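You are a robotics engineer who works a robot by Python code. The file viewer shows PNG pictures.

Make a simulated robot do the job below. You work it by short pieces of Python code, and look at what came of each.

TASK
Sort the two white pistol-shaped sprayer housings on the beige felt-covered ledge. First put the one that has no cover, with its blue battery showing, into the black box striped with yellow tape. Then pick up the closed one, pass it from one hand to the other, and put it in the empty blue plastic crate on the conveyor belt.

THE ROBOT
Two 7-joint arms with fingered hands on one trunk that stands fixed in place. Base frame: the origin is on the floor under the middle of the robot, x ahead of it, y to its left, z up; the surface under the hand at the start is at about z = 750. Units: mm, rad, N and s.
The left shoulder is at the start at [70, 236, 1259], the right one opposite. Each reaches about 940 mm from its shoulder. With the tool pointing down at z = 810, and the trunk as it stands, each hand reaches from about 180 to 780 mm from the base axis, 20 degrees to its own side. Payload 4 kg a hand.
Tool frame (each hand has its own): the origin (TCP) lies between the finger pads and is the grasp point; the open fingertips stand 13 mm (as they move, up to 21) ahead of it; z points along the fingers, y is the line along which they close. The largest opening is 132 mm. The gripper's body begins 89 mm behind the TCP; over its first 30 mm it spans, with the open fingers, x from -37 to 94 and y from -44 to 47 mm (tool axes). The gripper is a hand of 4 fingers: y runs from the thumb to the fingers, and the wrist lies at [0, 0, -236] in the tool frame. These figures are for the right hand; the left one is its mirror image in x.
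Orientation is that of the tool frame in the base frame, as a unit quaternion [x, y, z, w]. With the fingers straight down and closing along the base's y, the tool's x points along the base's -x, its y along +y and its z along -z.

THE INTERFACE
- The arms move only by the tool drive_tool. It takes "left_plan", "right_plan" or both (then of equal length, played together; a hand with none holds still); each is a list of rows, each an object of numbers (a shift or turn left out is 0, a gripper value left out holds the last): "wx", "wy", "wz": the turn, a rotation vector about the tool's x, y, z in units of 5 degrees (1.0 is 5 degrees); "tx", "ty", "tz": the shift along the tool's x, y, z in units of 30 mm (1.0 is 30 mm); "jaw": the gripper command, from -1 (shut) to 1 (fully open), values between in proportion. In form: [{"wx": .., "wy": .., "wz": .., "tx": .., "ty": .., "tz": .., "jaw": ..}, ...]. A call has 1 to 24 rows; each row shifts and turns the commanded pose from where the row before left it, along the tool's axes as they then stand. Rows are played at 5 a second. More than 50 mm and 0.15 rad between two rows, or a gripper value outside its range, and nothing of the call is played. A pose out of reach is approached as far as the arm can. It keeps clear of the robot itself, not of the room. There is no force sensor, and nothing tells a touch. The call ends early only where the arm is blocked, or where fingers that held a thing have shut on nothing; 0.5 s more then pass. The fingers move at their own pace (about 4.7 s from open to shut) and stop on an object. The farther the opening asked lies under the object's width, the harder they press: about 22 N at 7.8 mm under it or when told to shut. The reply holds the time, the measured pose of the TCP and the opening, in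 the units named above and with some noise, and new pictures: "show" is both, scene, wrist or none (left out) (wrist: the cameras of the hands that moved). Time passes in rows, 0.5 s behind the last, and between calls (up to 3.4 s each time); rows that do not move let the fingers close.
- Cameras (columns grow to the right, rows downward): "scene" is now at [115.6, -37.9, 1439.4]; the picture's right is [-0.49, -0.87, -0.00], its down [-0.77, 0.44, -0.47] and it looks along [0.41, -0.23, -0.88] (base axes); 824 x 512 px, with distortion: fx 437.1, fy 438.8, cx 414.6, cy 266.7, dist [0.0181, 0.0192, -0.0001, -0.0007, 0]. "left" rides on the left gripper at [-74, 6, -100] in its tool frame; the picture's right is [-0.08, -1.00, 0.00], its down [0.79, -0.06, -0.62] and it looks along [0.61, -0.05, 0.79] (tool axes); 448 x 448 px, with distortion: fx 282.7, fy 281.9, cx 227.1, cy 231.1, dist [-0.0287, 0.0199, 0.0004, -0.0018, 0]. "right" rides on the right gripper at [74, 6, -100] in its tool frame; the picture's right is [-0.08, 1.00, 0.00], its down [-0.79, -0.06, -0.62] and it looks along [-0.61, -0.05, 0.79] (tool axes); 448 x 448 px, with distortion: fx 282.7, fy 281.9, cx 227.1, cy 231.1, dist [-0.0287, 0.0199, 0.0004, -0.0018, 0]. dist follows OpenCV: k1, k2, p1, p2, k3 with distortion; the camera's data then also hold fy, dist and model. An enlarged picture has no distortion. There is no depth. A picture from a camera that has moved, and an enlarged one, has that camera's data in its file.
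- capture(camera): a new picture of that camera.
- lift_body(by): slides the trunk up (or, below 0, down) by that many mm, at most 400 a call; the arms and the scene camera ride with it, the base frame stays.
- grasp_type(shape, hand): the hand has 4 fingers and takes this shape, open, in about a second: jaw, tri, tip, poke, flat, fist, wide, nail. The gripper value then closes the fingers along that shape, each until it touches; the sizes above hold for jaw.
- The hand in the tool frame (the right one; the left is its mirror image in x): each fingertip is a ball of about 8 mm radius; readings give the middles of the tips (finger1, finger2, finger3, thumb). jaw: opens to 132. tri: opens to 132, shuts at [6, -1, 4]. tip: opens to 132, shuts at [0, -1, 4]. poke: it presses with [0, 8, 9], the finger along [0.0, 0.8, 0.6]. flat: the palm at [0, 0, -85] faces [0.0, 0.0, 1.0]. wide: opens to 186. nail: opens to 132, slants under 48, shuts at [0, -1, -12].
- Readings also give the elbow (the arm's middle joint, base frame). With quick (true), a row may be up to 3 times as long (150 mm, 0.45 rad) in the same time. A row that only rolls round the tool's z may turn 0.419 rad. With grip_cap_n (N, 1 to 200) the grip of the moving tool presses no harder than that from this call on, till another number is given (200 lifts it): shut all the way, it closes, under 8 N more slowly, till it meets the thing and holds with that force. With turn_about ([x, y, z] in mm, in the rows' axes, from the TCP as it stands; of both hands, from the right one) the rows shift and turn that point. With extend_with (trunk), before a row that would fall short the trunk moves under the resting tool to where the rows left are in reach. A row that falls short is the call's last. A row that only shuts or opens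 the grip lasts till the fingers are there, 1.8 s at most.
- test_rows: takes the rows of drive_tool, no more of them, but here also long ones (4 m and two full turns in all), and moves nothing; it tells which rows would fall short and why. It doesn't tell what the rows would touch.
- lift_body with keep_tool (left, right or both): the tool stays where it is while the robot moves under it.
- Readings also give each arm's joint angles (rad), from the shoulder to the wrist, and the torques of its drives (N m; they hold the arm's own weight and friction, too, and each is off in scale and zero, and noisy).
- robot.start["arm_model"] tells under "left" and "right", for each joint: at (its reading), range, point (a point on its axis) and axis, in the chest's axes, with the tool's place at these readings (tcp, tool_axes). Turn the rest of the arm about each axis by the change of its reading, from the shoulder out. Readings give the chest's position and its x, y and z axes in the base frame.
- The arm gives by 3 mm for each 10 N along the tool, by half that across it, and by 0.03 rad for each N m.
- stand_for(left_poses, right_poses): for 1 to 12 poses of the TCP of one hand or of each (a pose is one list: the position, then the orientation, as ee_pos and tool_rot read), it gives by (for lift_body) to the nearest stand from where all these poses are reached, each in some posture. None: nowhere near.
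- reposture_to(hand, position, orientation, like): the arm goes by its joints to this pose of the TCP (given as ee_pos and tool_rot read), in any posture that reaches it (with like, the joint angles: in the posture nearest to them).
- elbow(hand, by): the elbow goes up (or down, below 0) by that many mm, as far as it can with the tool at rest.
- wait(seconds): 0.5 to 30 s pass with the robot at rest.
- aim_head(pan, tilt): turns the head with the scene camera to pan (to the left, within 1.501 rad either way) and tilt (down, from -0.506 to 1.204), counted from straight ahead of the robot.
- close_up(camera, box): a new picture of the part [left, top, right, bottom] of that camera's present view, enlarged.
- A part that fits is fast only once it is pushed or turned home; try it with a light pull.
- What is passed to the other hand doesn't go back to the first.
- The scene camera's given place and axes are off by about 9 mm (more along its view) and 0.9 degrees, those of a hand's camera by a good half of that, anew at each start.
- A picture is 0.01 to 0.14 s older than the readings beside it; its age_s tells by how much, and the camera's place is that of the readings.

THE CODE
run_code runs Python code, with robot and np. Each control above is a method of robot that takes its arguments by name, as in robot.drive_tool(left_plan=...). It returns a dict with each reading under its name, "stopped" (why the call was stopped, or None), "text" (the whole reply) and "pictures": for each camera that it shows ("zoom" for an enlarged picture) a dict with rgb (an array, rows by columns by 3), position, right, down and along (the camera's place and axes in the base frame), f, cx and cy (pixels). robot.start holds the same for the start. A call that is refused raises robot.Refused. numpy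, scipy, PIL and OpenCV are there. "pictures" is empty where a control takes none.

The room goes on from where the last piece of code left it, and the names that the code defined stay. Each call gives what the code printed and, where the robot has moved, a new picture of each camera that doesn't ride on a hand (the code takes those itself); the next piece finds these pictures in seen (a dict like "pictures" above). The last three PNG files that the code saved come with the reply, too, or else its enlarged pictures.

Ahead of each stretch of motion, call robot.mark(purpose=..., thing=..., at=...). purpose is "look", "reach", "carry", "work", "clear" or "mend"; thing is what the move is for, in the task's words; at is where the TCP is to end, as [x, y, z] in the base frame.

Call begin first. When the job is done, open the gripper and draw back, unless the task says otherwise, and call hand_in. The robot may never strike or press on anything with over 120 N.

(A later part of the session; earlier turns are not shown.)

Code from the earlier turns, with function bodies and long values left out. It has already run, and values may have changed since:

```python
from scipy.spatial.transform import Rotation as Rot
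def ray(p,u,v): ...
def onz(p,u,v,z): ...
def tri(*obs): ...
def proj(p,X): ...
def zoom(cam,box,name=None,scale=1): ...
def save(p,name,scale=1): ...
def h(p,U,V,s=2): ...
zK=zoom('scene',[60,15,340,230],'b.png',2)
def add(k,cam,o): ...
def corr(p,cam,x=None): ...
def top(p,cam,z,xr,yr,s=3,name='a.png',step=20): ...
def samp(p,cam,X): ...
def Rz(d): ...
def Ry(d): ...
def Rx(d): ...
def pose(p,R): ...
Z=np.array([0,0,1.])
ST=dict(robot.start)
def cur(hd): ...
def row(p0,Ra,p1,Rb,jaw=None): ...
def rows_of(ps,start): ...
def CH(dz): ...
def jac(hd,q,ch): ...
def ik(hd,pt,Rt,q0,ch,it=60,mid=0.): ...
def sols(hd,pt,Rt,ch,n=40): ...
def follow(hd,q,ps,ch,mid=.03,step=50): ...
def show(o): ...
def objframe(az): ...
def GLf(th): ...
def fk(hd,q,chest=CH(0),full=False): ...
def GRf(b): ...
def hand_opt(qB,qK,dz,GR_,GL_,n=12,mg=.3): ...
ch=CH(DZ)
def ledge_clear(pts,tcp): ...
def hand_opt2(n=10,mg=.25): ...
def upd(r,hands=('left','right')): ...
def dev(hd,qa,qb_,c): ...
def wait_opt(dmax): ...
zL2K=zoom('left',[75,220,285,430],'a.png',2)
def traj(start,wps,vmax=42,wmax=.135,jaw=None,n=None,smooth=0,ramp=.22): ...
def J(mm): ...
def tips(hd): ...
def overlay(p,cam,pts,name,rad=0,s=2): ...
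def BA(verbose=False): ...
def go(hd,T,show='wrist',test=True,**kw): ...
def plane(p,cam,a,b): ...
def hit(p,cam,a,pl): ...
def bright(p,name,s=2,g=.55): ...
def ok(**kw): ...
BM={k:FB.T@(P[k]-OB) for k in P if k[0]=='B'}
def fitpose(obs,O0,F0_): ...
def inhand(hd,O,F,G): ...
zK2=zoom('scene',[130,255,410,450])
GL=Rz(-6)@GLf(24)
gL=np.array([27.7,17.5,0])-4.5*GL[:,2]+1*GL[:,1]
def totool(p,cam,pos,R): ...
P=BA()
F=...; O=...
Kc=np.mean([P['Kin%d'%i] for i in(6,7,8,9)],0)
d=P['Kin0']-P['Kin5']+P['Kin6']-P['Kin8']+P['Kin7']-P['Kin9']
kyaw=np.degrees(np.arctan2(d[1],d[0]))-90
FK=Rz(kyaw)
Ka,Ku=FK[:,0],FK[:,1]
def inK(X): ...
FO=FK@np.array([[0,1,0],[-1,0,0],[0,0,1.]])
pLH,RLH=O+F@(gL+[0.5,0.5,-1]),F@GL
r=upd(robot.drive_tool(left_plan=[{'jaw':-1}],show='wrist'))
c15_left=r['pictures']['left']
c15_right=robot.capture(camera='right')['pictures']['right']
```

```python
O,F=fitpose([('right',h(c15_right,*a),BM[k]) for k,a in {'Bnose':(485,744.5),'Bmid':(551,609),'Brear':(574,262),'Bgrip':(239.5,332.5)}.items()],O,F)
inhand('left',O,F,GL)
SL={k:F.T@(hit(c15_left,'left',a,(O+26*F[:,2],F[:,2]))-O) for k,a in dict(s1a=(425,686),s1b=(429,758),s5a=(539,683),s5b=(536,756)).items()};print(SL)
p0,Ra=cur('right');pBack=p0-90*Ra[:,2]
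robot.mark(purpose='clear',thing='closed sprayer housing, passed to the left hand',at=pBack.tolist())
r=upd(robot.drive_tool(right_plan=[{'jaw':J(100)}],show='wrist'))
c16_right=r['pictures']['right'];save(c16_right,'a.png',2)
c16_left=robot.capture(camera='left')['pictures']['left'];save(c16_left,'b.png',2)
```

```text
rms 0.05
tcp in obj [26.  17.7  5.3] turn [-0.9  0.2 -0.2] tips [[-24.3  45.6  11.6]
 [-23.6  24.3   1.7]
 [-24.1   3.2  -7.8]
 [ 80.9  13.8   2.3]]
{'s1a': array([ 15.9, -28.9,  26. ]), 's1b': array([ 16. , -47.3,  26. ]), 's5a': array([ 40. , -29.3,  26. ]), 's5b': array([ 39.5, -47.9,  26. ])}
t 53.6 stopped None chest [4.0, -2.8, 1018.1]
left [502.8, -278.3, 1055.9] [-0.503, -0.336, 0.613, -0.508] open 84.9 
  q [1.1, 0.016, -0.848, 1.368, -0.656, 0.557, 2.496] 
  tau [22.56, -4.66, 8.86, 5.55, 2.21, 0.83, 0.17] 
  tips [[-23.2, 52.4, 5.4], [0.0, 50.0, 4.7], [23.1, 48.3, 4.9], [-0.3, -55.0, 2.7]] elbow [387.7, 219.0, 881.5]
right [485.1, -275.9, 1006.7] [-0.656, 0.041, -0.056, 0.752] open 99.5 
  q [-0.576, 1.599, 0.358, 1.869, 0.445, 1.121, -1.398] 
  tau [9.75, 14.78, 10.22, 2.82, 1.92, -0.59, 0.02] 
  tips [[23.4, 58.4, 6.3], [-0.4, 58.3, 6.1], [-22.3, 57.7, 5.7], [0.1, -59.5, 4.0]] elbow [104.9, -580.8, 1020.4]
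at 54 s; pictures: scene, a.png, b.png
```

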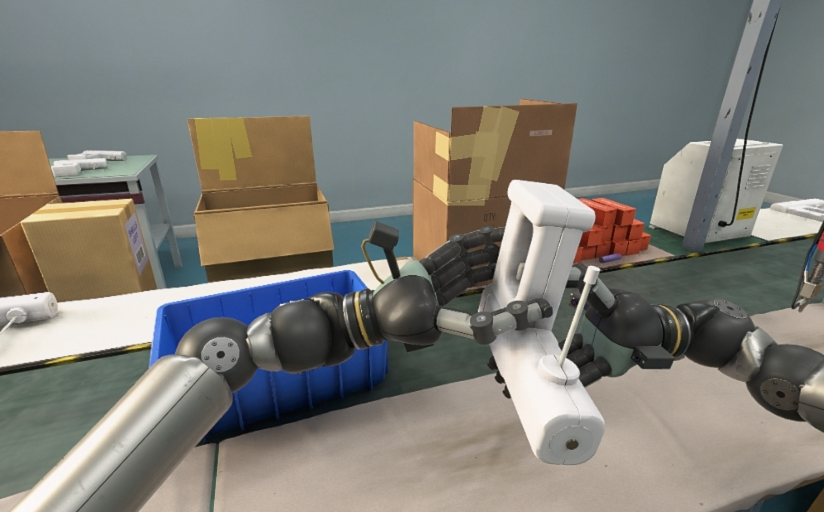

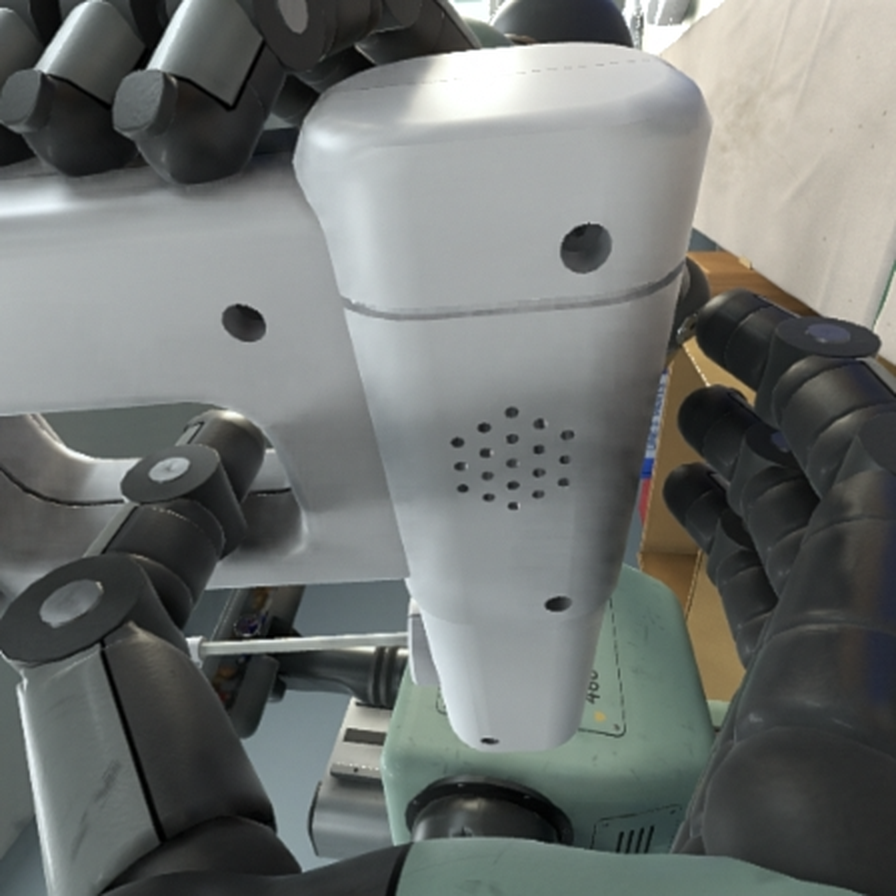

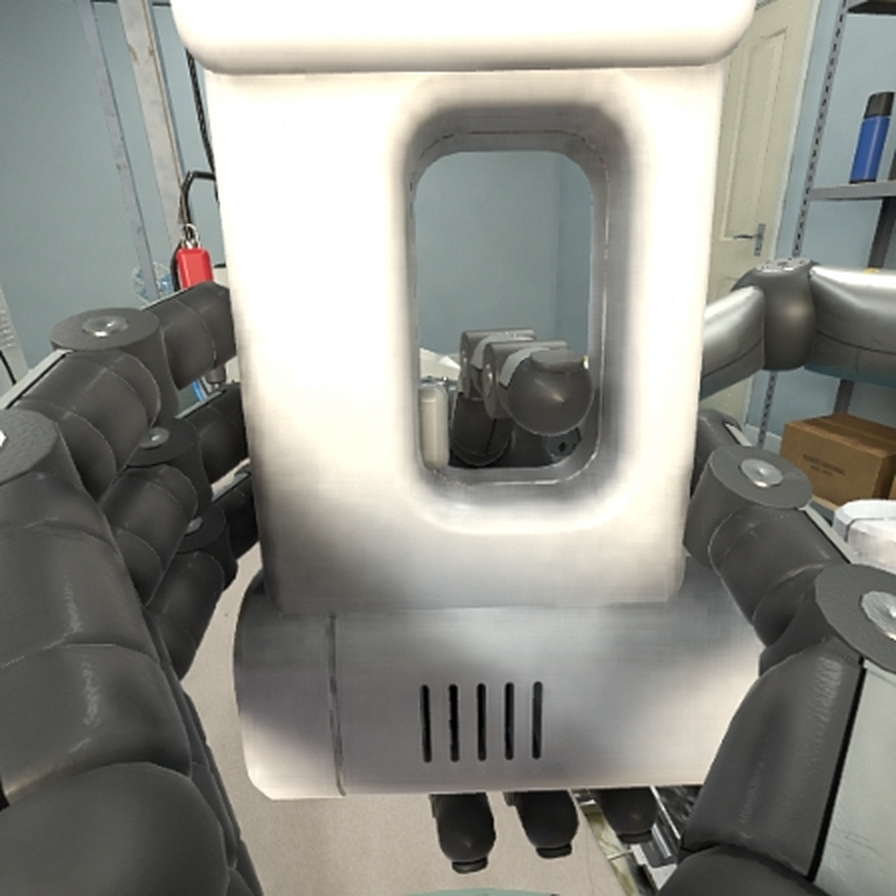

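```python
O,F=fitpose([('right',h(c16_right,*a),BM[k]) for k,a in {'Bnose':(490,740.5),'Bmid':(558,604),'Brear':(586,248.5),'Bgrip':(244,322.5)}.items()],O,F)
inhand('left',O,F,GL);pl_,Rl_=cur('left');GLa=F.T@Rl_;gLa=F.T@(pl_-O)
p0,Ra=cur('right');pBack=p0-110*Ra[:,2]
robot.mark(purpose='clear',thing='closed sprayer housing, passed to the left hand',at=pBack.tolist())
r=go('right',traj((p0,Ra),[(pBack,Ra)],vmax=28));c17_right=r['pictures']['right']
# outline of the housing
HULL=np.array([[s,t,n] for s in(-26,184) for t,n in((-69,10),(-69,-10),(-63,21),(-63,-21),(-50,26.3),(-50,-26.3),(-28,26.3),(-28,-26.3))]+[[s,t,n] for s in(-20,77) for t,n in((106.5,21),(106.5,-21),(101,26.3),(101,-26.3))]+[[138,80,-12],[138,80,12]])
def objpts(p,R): return (HULL-gLa)@GLa@R.T+p
Ok=Kc+FK@[3-19,60+27.7,746+26.3];pK,RK=Ok+FO@gLa,FO@GLa
Rup=Rot.from_rotvec(-np.radians(14)*Ku).as_matrix()@RK;pUp=pK+175*Z-8*Ka
print(pK,pUp,np.linalg.norm(pUp-236*Rup[:,2]-[71,236,1018]),inK(objpts(pUp,Rup)).min(0),inK(objpts(pUp,Rup)).max(0))
qUp=ik('left',pUp,Rup,[1.28,-0.18,-0.31,0.94,-0.38,-1.55,2.4],ch)[0];print(qUp.round(2).tolist())
qn=np.array(ST['left_joint angles']);off=pl_-fk('left',qn,ch)[0]
for mix in (0,.5,1):
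    wl=[]
    for a in np.linspace(0,1,7)[1:]:
        p,R=fk('left',qn*(1-a)+qUp*a,ch);p=p+off*(1-a);wl.append((p*(1-mix)+mix*(pl_*(1-a)+pUp*a+30*Z*np.sin(np.pi*a)),R))
    print(mix,ok(left_plan=rows_of(wl+[(pK+60*Z,RK),(pK,RK)],cur('left'))));show(follow('left',qn,wl+[(pK+60*Z,RK),(pK,RK)],ch))
    print([(p.round().tolist(),objpts(p,R).min(0).round().tolist()) for p,R in wl])
```

```text
rms 0.06
tcp in obj [27.2 18.3  6.4] turn [-1.   0.5 -0.4] tips [[-22.8  46.4  11.5]
 [-22.5  24.7   2.8]
 [-22.8   3.6  -6.6]
 [ 82.1  14.7   3.3]]
t 55.2 stopped None chest [3.9, -3.0, 1018.1]
right [468.8, -385.2, 991.8] [-0.656, 0.041, -0.057, 0.752] open 99.6 
  q [-0.559, 1.438, 0.476, 1.634, 0.223, 1.442, -1.459] 
  tau [9.54, 17.09, 9.73, 3.84, 1.62, -0.46, -0.01] 
  tips [[23.4, 58.4, 6.3], [-0.4, 58.3, 6.1], [-22.3, 57.7, 5.7], [0.1, -59.5, 4.0]] elbow [76.6, -582.7, 979.4]
rows 6 err [-1.4 -1.3  0.1]
[841.6  29.4 778.7] [833.6  28.5 953.7] 667.7493485454236 [-91.3 -96.3 905.4] [ 86.5 113.7 993. ]
[1.36, -0.19, -0.28, 0.82, -0.42, -1.56, 2.32]
0 OK
   [1.15, -0.0, -0.8, 1.28, -0.58, 0.22, 2.49] [398.1 212.1 899.4] 0.4 0.0
   [1.21, -0.01, -0.75, 1.19, -0.52, -0.11, 2.5] [404.8 208.8 920.6] 0.39 0.0
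   [1.28, -0.03, -0.69, 1.1, -0.51, -0.45, 2.53] [410.1 205.  942.2] 0.37 0.0
   [1.34, -0.05, -0.63, 0.99, -0.57, -0.77, 2.59] [414.  199.7 965.2] 0.35 0.0
   [1.39, -0.1, -0.49, 0.85, -0.68, -1.12, 2.64] [415.1 186.8 985.9] 0.3 0.0
   [1.44, -0.16, -0.29, 0.71, -0.74, -1.49, 2.63] [ 413.5  169.5 1004.3] 0.24 0.0
   [1.53, -0.28, -0.17, 0.18, -0.05, -1.32, 1.95] [ 404.4  133.4 1037.2] 0.12 0.0
   [1.42, -0.27, -0.22, 0.22, -0.1, -1.26, 2.02] [ 405.3  136.5 1000.7] 0.12 0.0
[([621.0, -278.0, 1070.0], [459.0, -334.0, 980.0]), ([730.0, -242.0, 1073.0], [567.0, -333.0, 981.0]), ([813.0, -180.0, 1060.0], [665.0, -306.0, 969.0]), ([859.0, -105.0, 1030.0], [736.0, -253.0, 945.0]), ([866.0, -32.0, 991.0], [772.0, -190.0, 920.0]), ([834.0, 28.0, 954.0], [743.0, -137.0, 905.0])]
0.5 OK
   [1.07, 0.08, -0.78, 1.48, -0.58, 0.15, 2.53] [387.2 241.9 871.4] 0.46 0.0
   [1.08, 0.12, -0.73, 1.53, -0.54, -0.24, 2.59] [388.9 254.6 876.2] 0.41 0.0
   [1.13, 0.11, -0.69, 1.51, -0.58, -0.62, 2.67] [395.8 253.7 892.6] 0.33 0.0
   [1.19, 0.05, -0.6, 1.37, -0.73, -0.95, 2.77] [404.5 233.8 916.2] 0.23 0.0
   [1.28, -0.07, -0.43, 1.11, -0.86, -1.26, 2.79] [410.7 197.4 948.3] 0.2 0.0
   [1.45, -0.16, -0.3, 0.69, -0.78, -1.48, 2.67] [ 413.8  170.3 1008.3] 0.2 0.0
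   [1.53, -0.28, -0.17, 0.18, -0.05, -1.32, 1.95] [ 404.4  133.4 1037.2] 0.12 0.0
   [1.42, -0.27, -0.22, 0.22, -0.1, -1.26, 2.02] [ 405.3  136.5 1000.6] 0.12 0.0
[([589.0, -253.0, 1062.0], [428.0, -309.0, 972.0]), ([671.0, -209.0, 1060.0], [509.0, -300.0, 968.0]), ([740.0, -152.0, 1047.0], [592.0, -279.0, 957.0]), ([791.0, -89.0, 1022.0], [668.0, -238.0, 937.0]), ([822.0, -27.0, 988.0], [729.0, -186.0, 918.0]), ([834.0, 28.0, 954.0], [743.0, -137.0, 905.0])]
1 OK
   [0.98, 0.16, -0.75, 1.66, -0.59, 0.1, 2.57] [372.9 268.7 847.2] 0.43 0.0
   [0.96, 0.23, -0.7, 1.82, -0.57, -0.35, 2.66] [366.2 292.8 842. ] 0.34 0.0
   [1.01, 0.21, -0.67, 1.83, -0.67, -0.75, 2.81] [375.6 289.9 857.7] 0.19 0.0
   [1.07, 0.06, -0.51, 1.66, -0.96, -1.11, 2.95] [389.3 241.7 876. ] 0.05 0.0
   [1.17, -0.11, -0.31, 1.31, -1.07, -1.43, 2.9] [400.3 186.  914.5] 0.05 0.0
   [1.46, -0.16, -0.31, 0.68, -0.8, -1.47, 2.69] [ 413.9  170.8 1010.7] 0.05 0.0
   [1.53, -0.28, -0.17, 0.18, -0.05, -1.32, 1.95] [ 404.3  133.4 1037.2] 0.05 0.0
   [1.42, -0.27, -0.22, 0.22, -0.1, -1.26, 2.02] [ 405.3  136.5 1000.5] 0.05 0.0
[([558.0, -227.0, 1054.0], [396.0, -283.0, 964.0]), ([613.0, -176.0, 1048.0], [451.0, -266.0, 956.0]), ([668.0, -125.0, 1035.0], [520.0, -251.0, 944.0]), ([723.0, -74.0, 1014.0], [600.0, -222.0, 929.0]), ([778.0, -23.0, 986.0], [685.0, -181.0, 915.0]), ([834.0, 28.0, 954.0], [743.0, -137.0, 905.0])]
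at 55 s; pictures: scene, a.png
```

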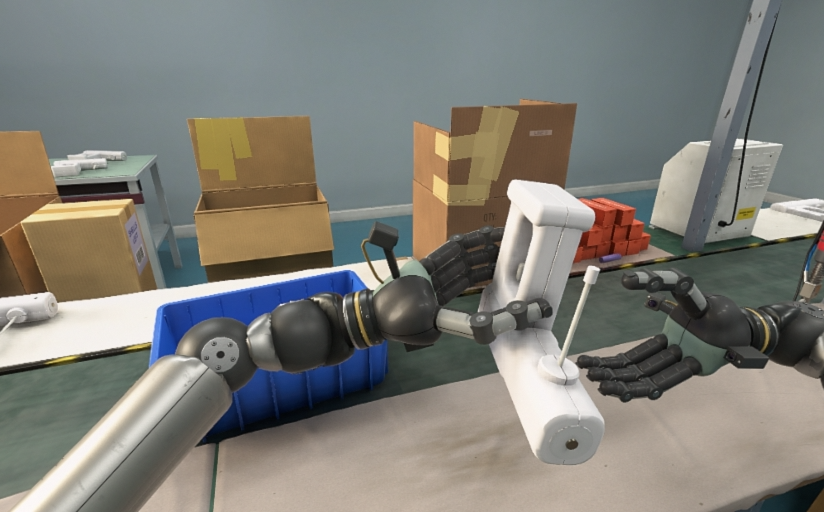

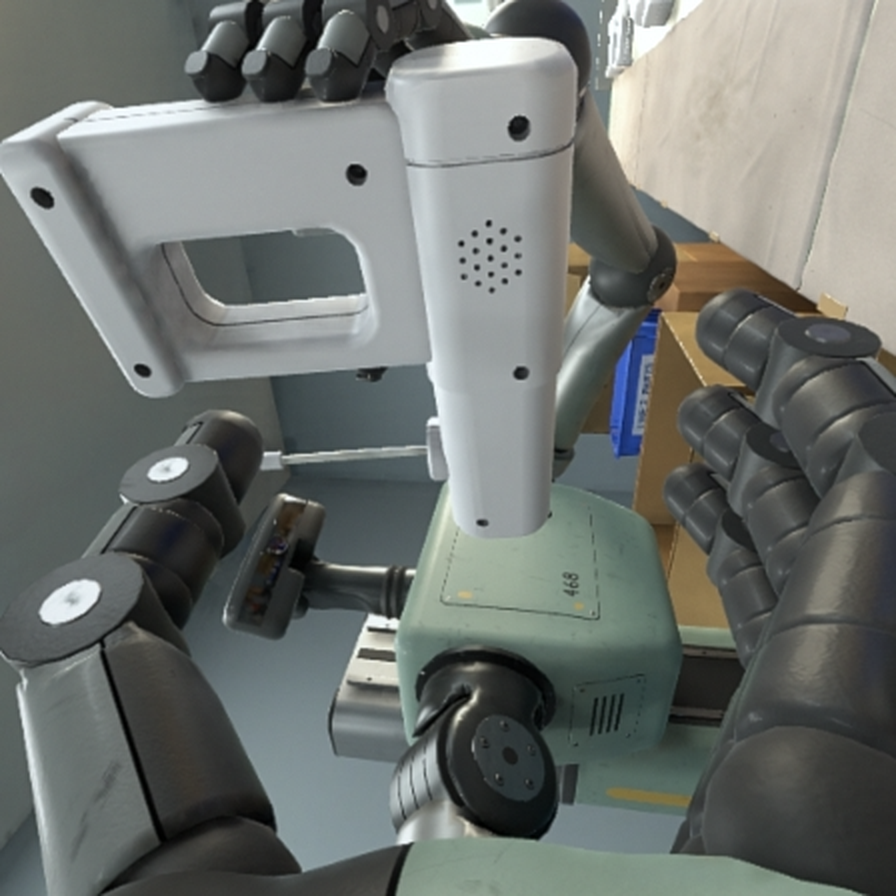

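```python
wl=[]
for a in np.linspace(0,1,13)[1:]:
    p,R=fk('left',qn*(1-a)+qUp*a,ch);p=p+off*(1-a);wl.append((p*.5+.5*(pl_*(1-a)+pUp*a+30*Z*np.sin(np.pi*a)),R))
T=traj(cur('left'),wl,n=24,smooth=1,ramp=.28)
print(max(np.linalg.norm([w['wx'],w['wy'],w['wz']])*.0873 for w in rows_of(T,cur('left'))))
robot.mark(purpose='carry',thing='closed sprayer housing, to the blue plastic crate',at=pK.tolist())
r=go('left',T);c18_left=r['pictures']['left']
zK3=zoom('scene',[100,200,420,450],'b.png',2)
save(robot.capture(camera='right')['pictures']['right'],'c.png',2)
```

```text
0.13236062734429524
t 60.4 stopped None chest [4.4, -3.1, 1019.3]
left [831.7, 27.4, 952.6] [-0.007, 0.947, 0.024, 0.32] open 84.9 
  q [1.395, -0.173, -0.271, 0.784, -0.651, -1.548, 2.536] 
  tau [27.67, -0.97, 2.33, 8.29, 0.7, 0.64, 0.16] 
  tips [[-23.2, 52.4, 5.4], [0.0, 50.0, 4.7], [23.1, 48.3, 4.9], [-0.3, -55.0, 2.7]] elbow [412.0, 167.8, 990.8]
rows 24 err [-1.9 -1.1 -1.1]
at 60 s; pictures: scene, a.png, b.png, c.png
```

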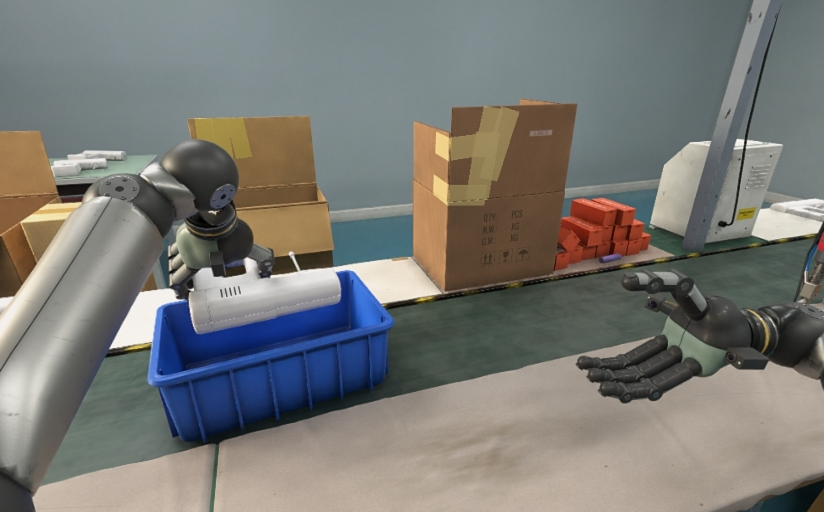

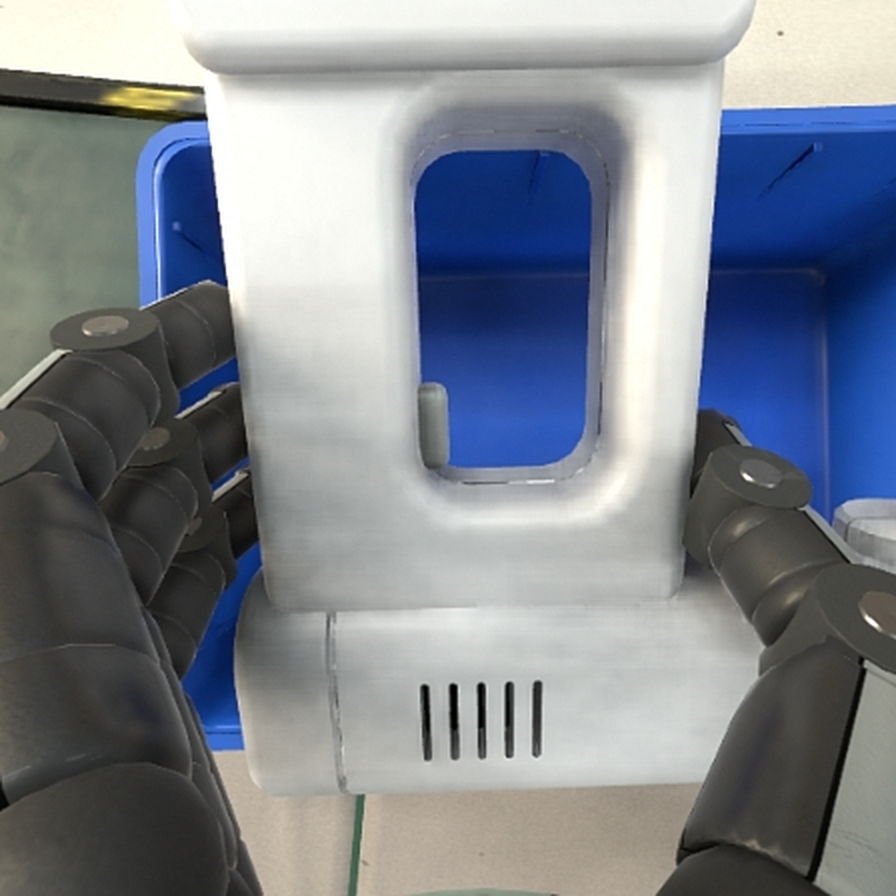

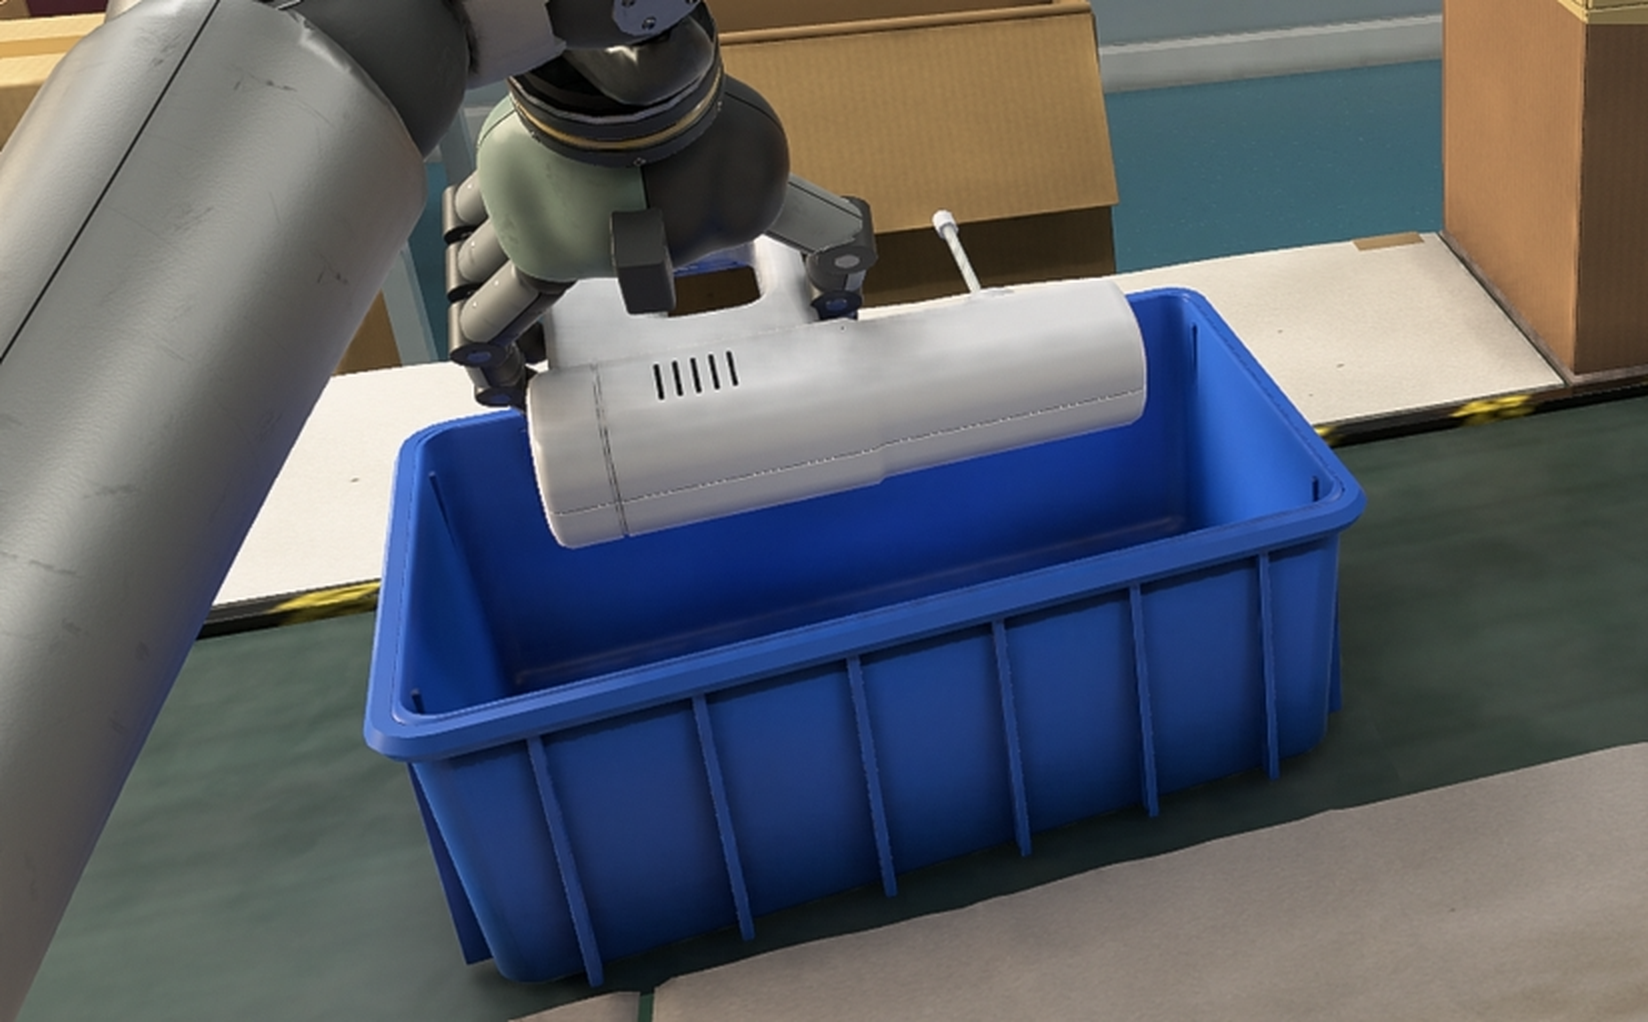

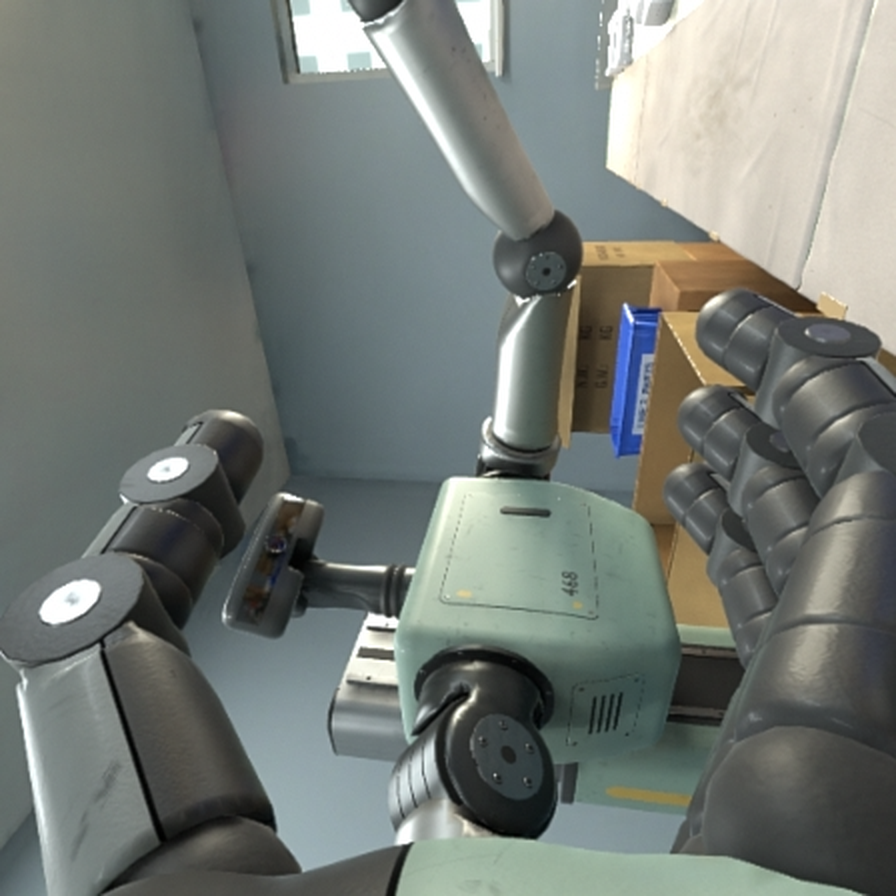

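```python
c=corr(c18_left,'left');ks=['Kin%d'%i for i in range(10)];uv=proj(c,[P[k] for k in ks])*2+.5
for a in ((177,226),(544,153),(818,147)):
    i=np.argmin(np.linalg.norm(uv-a,axis=1));print(ks[i],uv[i],a)
    if np.linalg.norm(uv[i]-a)<20: add(ks[i],'left',h(c18_left,*a))
P=BA()
Kc=np.mean([P['Kin%d'%i] for i in(6,7,8,9)],0);Kc[2]=0;print(Kc,[inK(P[k]) for k in ks])
fl=tri(h(corr(zL2K,'left'),306,216),h(corr(zK,'scene'),1143,355),h(corr(c18_left,'left'),820,276),h(corr(zK2,'scene'),1230,374));print('floor corner',inK(fl[0]),fl[1])
print('slots by scene+left',[GLa@cur('left')[1].T@(tri(h(corr(c18_left,'left'),*a),h(corr(zK3,'scene'),*b))[0]-cur('left')[0])+gLa for a,b in(((425,686),(657,367)),((429,757),(661,398)),((538,683),(731,353)),((536,755),(736,383)))])
def kpose(ac,u,up,extra):
    Ok=Kc+FK@[ac-19,u+27.7,746+26.3+up];return Ok+FO@gLa,Rot.from_rotvec(-np.radians(extra)*Ku).as_matrix()@FO@GLa
wl=[kpose(1,60,110,7),kpose(3,60,55,3),kpose(3,60,14,.7)]
for p,R in wl+[kpose(3,60,0,0)]:
    o=inK(objpts(p,R));print(p,'wrist',np.linalg.norm(p-236*R[:,2]-[71,236,1018]).round(),o.min(0),o.max(0),'block',inK(p+R@[55,0,-134]),inK(p+R@[55,0,-103]),'knuckle',inK(p+R@[33,80,-45]))
T=traj(cur('left'),wl,vmax=20,smooth=1);print(len(T),ok(left_plan=rows_of(T+[kpose(3,60,-3,0)],cur('left'))))
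```

```text
Kin7 [180.6 224.3] (177, 226)
Kin2 [544.5 151.3] (544, 153)
Kin4 [817.  146.6] (818, 147)
scene [-0.15, 0.61, 0.14] [10.2  5.3 11.3]
left [-0.31, -0.15, 0.36] [-2.6 -0.6 -2.1]
right [0.24, -0.4, -0.63] [-1.2  0.3 -5.6]
ztable 747.8051689208424 cost 57.84922019505963 [('FL2', np.float64(2.5)), ('Cr2', np.float64(1.3)), ('Kin3', np.float64(1.3))]
[845.3 -31.    0. ] [array([104. , 130.6, 864.2]), array([104.4,  79. , 864. ]), array([104.2,  26.5, 863.9]), array([105.1, -25.2, 863.4]), array([104.1, -77.7, 864.5]), array([ 103.9, -129.5,  864.6]), array([-80.1, 164.7, 864.4]), array([ 79.5, 165.3, 865. ]), array([ -78.9, -165.8,  863.8]), array([  79.5, -164.2,  864.9])]
floor corner [  88.9 -151.2  752.6] [2.1, 2.6, 0.6, 0.7]
slots by scene+left [array([ 15.3, -30. ,  24.5]), array([ 15.2, -47.9,  25.1]), array([ 39.6, -30.1,  24.8]), array([ 39.2, -48. ,  25.7])]
[839.   29.2 888.7] wrist 687.0 [-86.8 -96.3 847.9] [ 91.2 113.7 918.5] block [-114.8   68.6  976.2] [-99.1  67.8 949.5] knuckle [-43.7 144.2 912.7]
[841.   29.4 833.7] wrist 698.0 [-85.1 -96.3 797.5] [ 91.8 113.7 857.9] block [-106.5   68.6  929.1] [-92.6  67.8 901.3] knuckle [-39.9 144.2 860.7]
[841.   29.4 792.7] wrist 706.0 [-85.  -96.3 759.2] [ 90.8 113.7 813.6] block [-102.5   68.6  892.3] [-89.8  67.8 864.1] knuckle [-38.8 144.2 821.4]
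[841.   29.4 778.7] wrist 708.0 [-85.  -96.3 746. ] [ 90.5 113.7 798.6] block [-101.3   68.6  879.6] [-89.   67.8 851.2] knuckle [-38.5 144.2 807.9]
11 OK
at 60 s; pictures: scene
```

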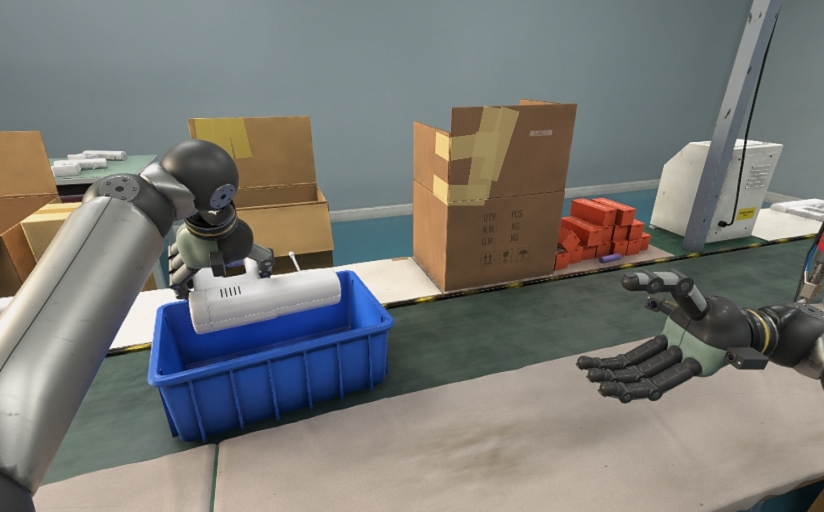

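```python
wl=[kpose(0,60,110,7),kpose(1,60,55,3),kpose(1,60,0,.5)]
T=traj(cur('left'),wl,vmax=19,smooth=1,ramp=.3)
r=go('left',T);c19_left=r['pictures']['left']
o=inK(objpts(*cur('left')));print(o.min(0),o.max(0))
zK4=zoom('scene',[100,200,420,450],'b.png',2)
```

```text
t 63.5 stopped None chest [3.5, -1.7, 1017.6]
left [840.7, 27.0, 777.4] [-0.007, 0.978, 0.006, 0.207] open 84.9 
  q [1.41, -0.23, -0.281, 0.279, -0.34, -1.272, 2.255] 
  tau [27.06, -0.33, 1.11, 8.2, 0.51, 0.3, 0.13] 
  tips [[-23.2, 52.4, 5.4], [0.0, 50.0, 4.7], [23.1, 48.3, 4.9], [-0.3, -55.0, 2.7]] elbow [407.6, 148.8, 995.7]
rows 14 err [ 1.7 -2.2 -1.3]
[-85.9 -98.8 744. ] [ 90.2 111.6 798. ]
at 64 s; pictures: scene, a.png, b.png
```

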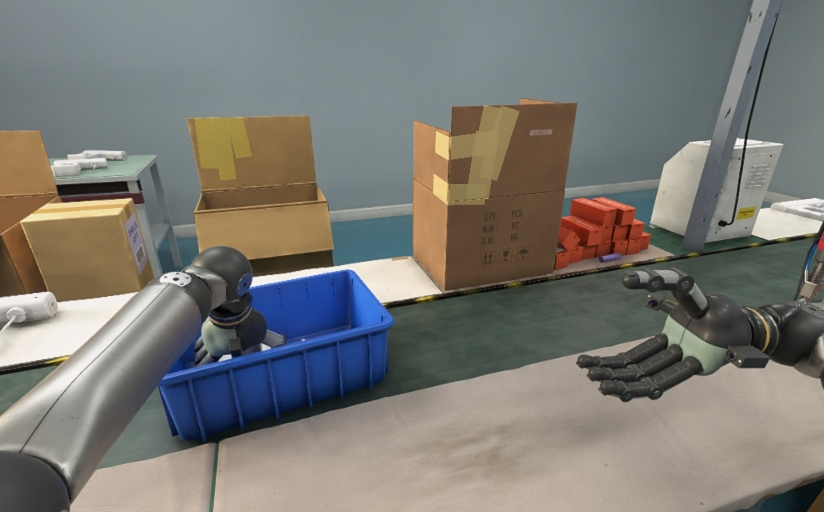

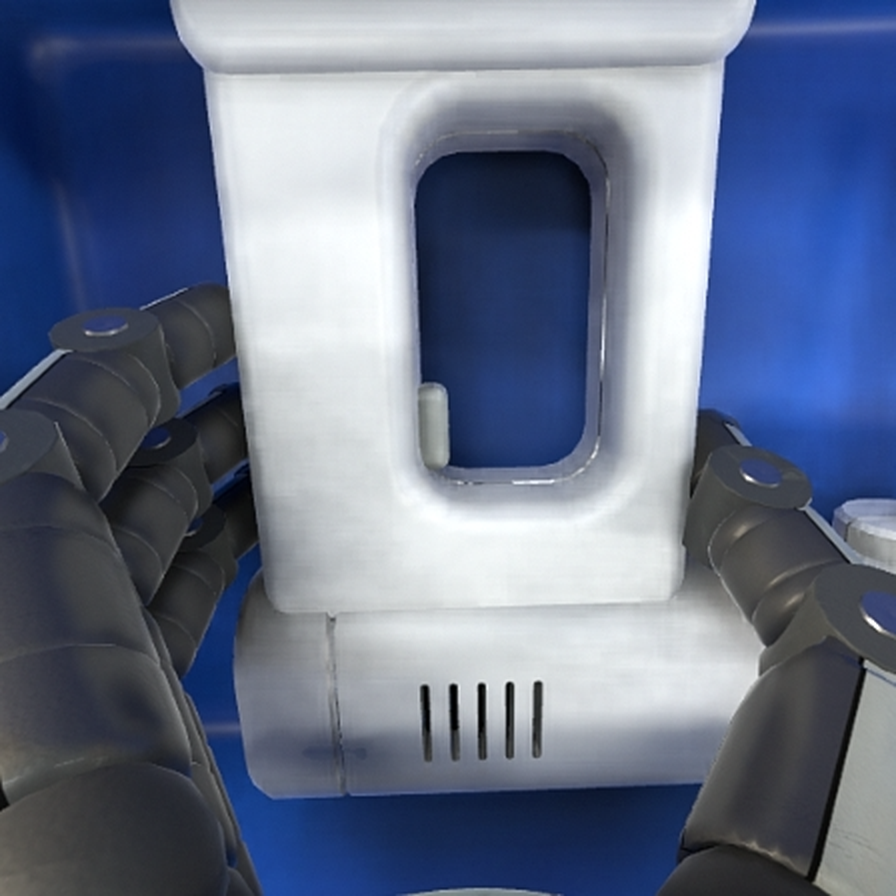

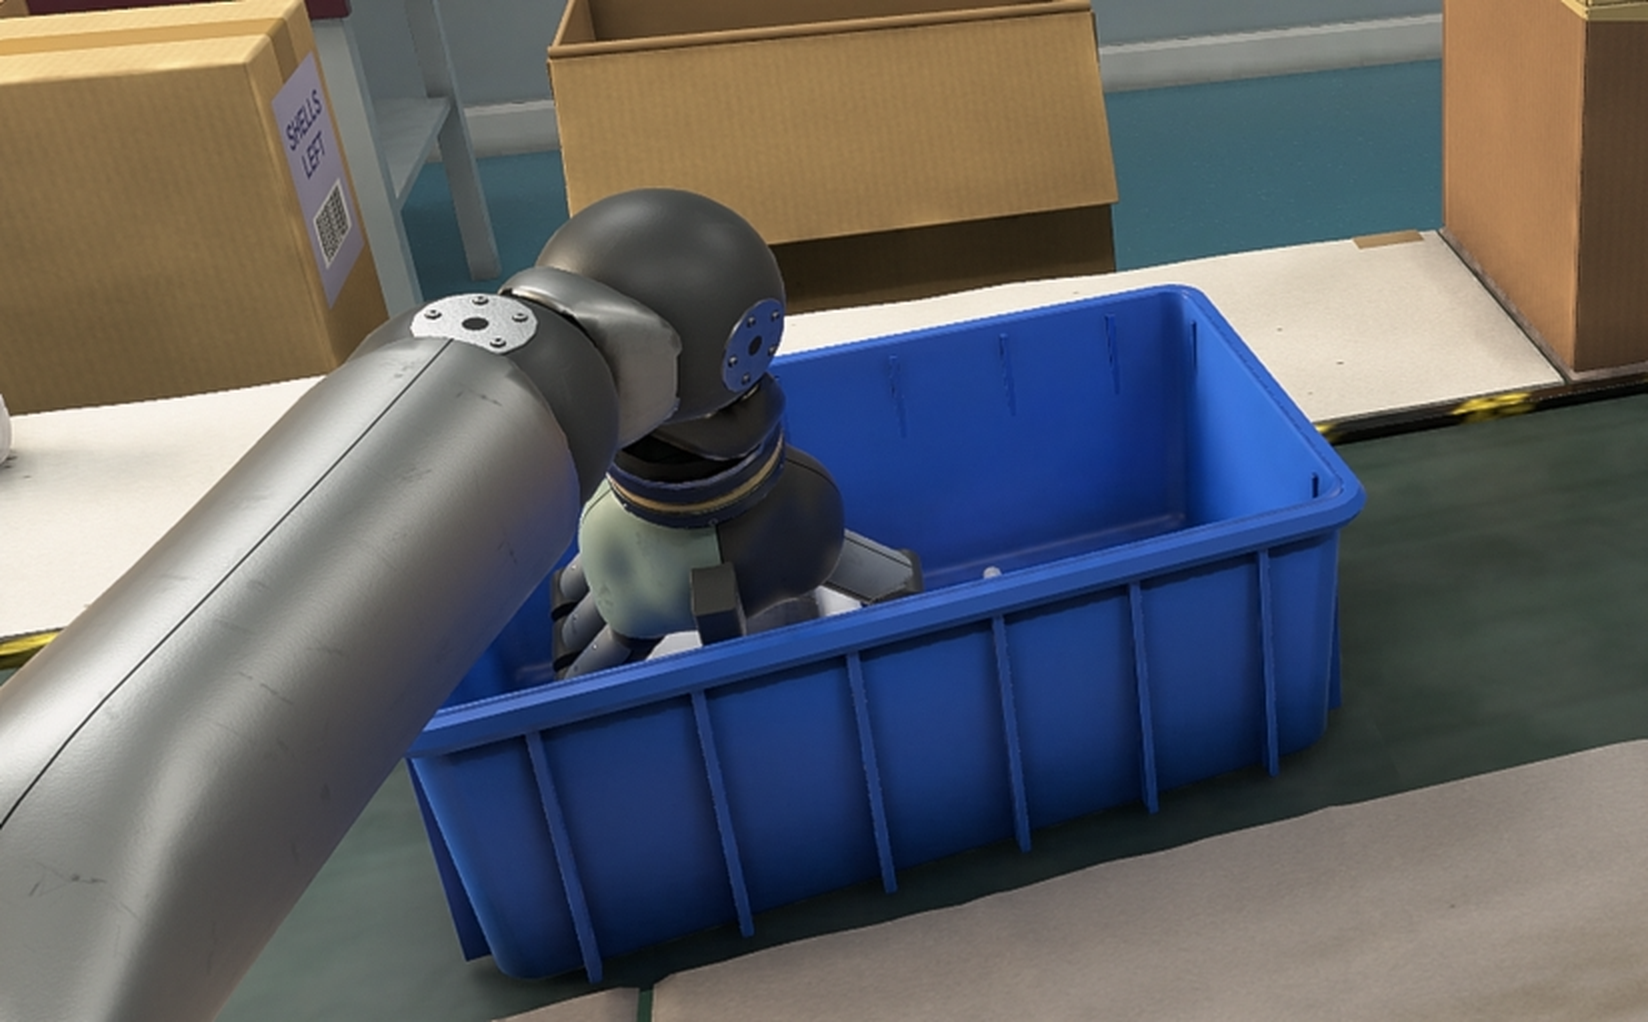

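```python
p0,Ra=cur('left');pEnd=p0+215*Z-75*Ka;REnd=Rot.from_rotvec(-np.radians(12)*Ku).as_matrix()@Ra
robot.mark(purpose='clear',thing='closed sprayer housing, in the blue plastic crate',at=pEnd.tolist())
r=upd(robot.drive_tool(left_plan=[{'jaw':J(116)}],show='wrist'),['left']);save(r['pictures']['left'],'b.png',2)
if ST['left_opening']>108:
    p0,Ra=cur('left')
    r=go('left',traj((p0,Ra),[(p0+55*Z-15*Ka,Ra),(pEnd,REnd)],vmax=32,smooth=1));c20_left=r['pictures']['left']
    zK5=zoom('scene',[100,200,420,450],'c.png',2)
```

```text
t 65.9 stopped None chest [3.6, -1.4, 1017.6]
left [838.8, 27.5, 777.7] [-0.008, 0.978, 0.005, 0.207] open 116.2 
  q [1.391, -0.22, -0.284, 0.319, -0.377, -1.288, 2.29] 
  tau [26.43, -1.79, 1.47, 7.8, 0.41, 0.36, 0.07] 
  tips [[-22.8, 66.3, 4.8], [0.5, 65.9, 5.1], [22.7, 65.5, 4.8], [0.1, -67.7, 5.1]] elbow [409.2, 149.0, 987.9]
t 68.8 stopped None chest [3.4, -1.7, 1018.0]
left [769.2, 20.4, 994.1] [-0.006, 0.951, 0.016, 0.308] open 116.2 
  q [1.29, -0.274, -0.096, 1.108, -0.682, -1.873, 2.482] 
  tau [23.81, -2.06, 0.5, 6.04, 0.36, 0.33, 0.09] 
  tips [[-22.8, 66.3, 4.8], [0.5, 65.9, 5.1], [22.7, 65.5, 4.8], [0.1, -67.7, 5.1]] elbow [400.0, 139.3, 958.8]
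rows 10 err [3.1 1.6 1.7]
at 69 s; pictures: scene, b.png, a.png, c.png
```

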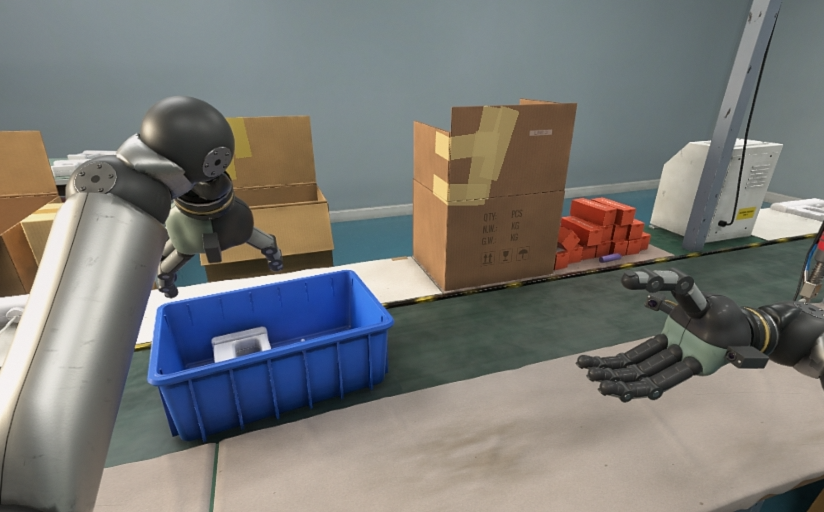

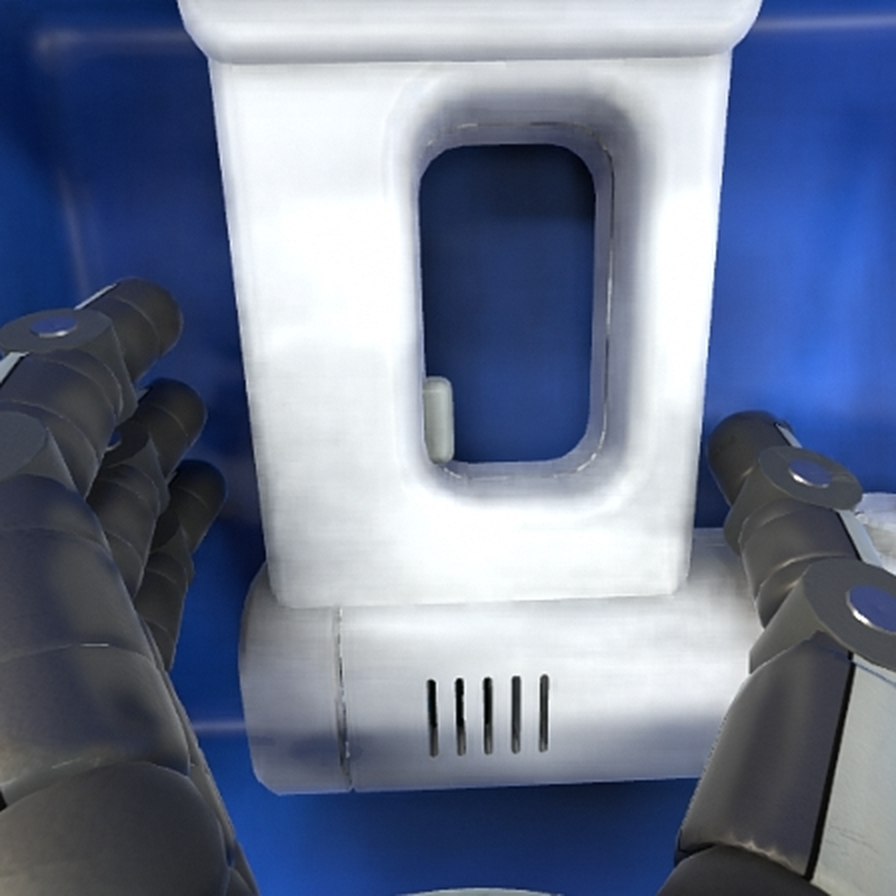

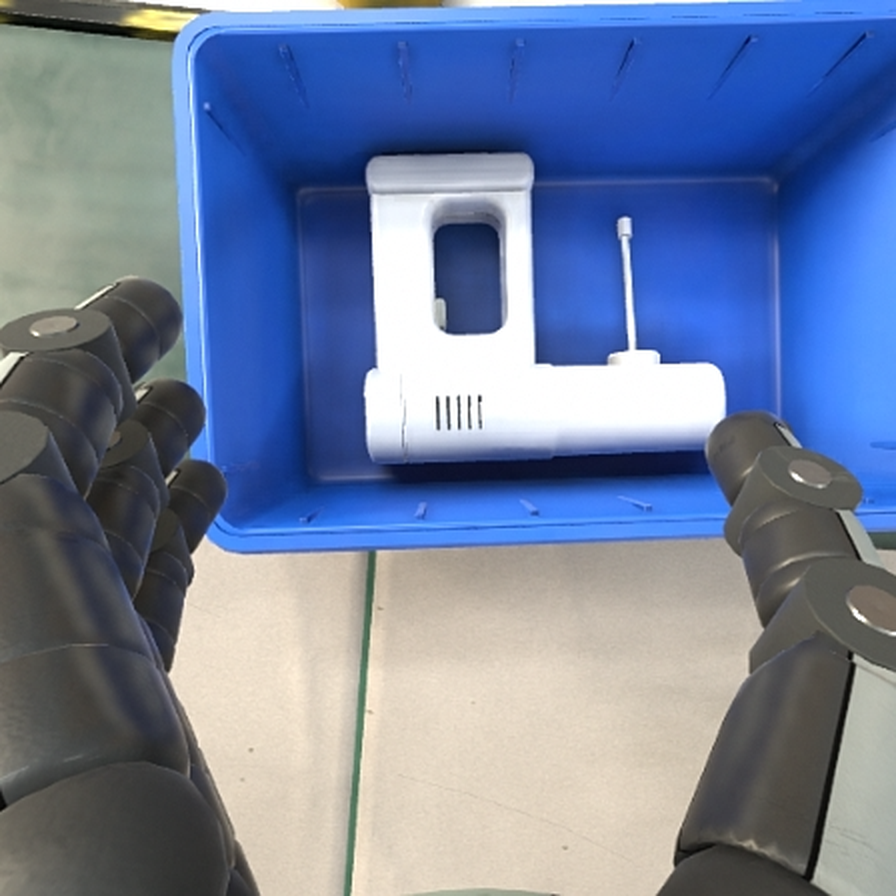

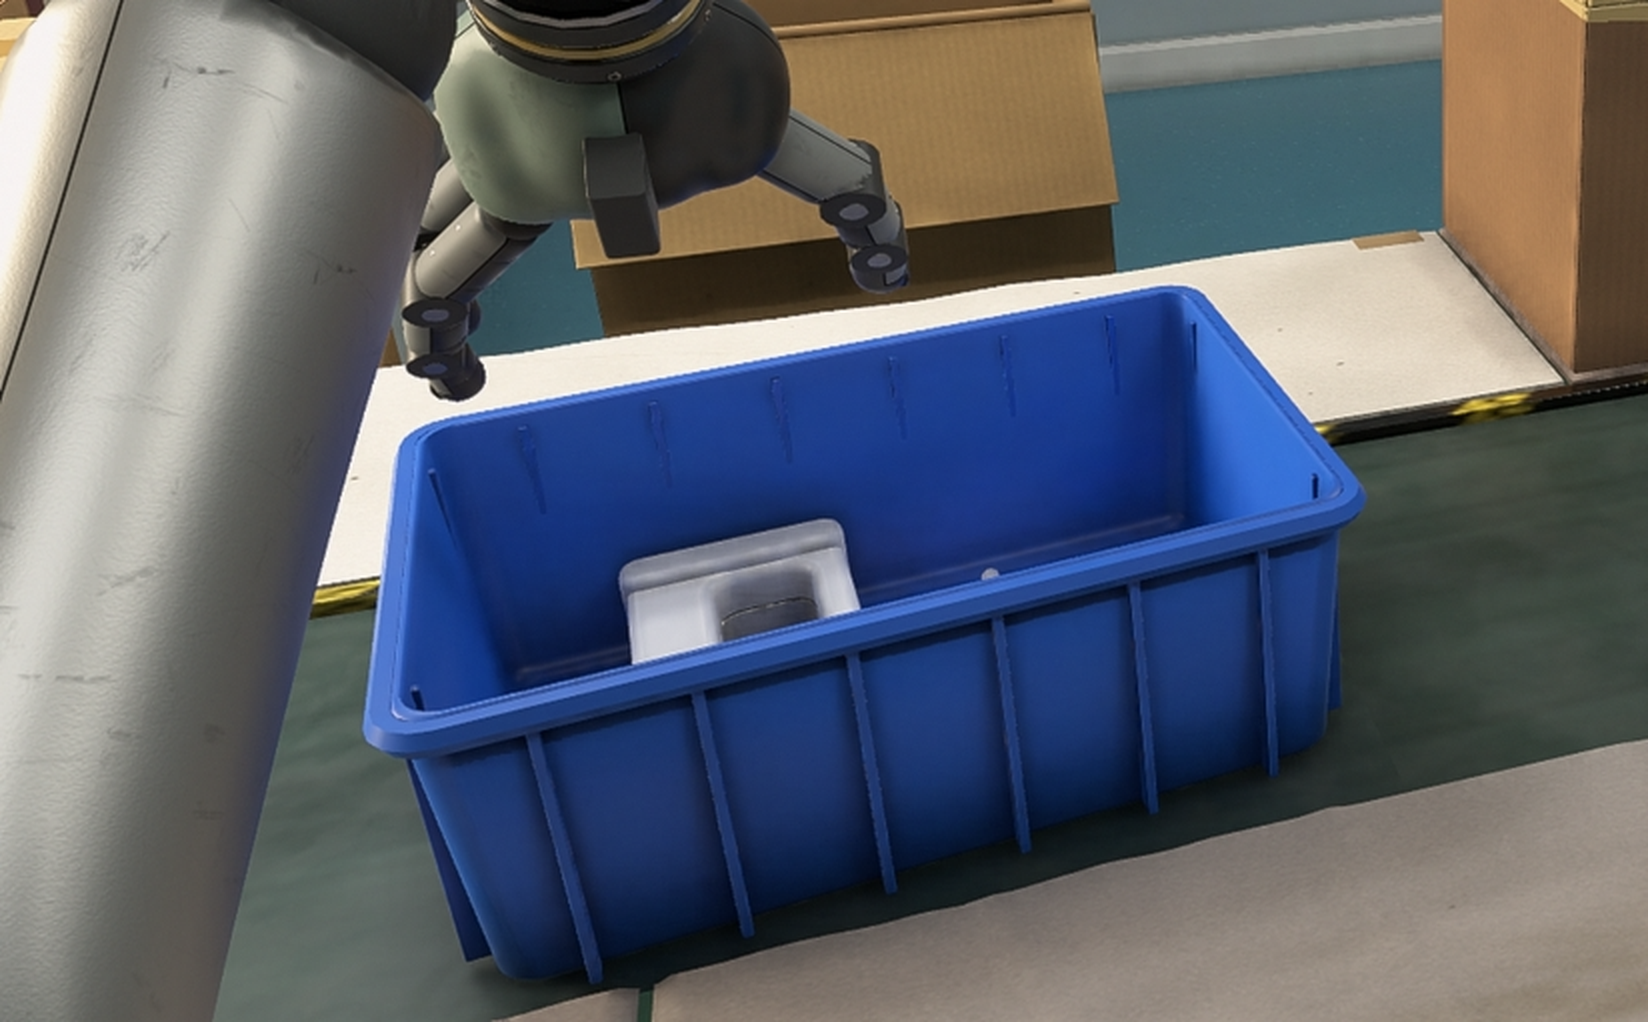

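Request:
hand_in()

```text
Handed in.
```

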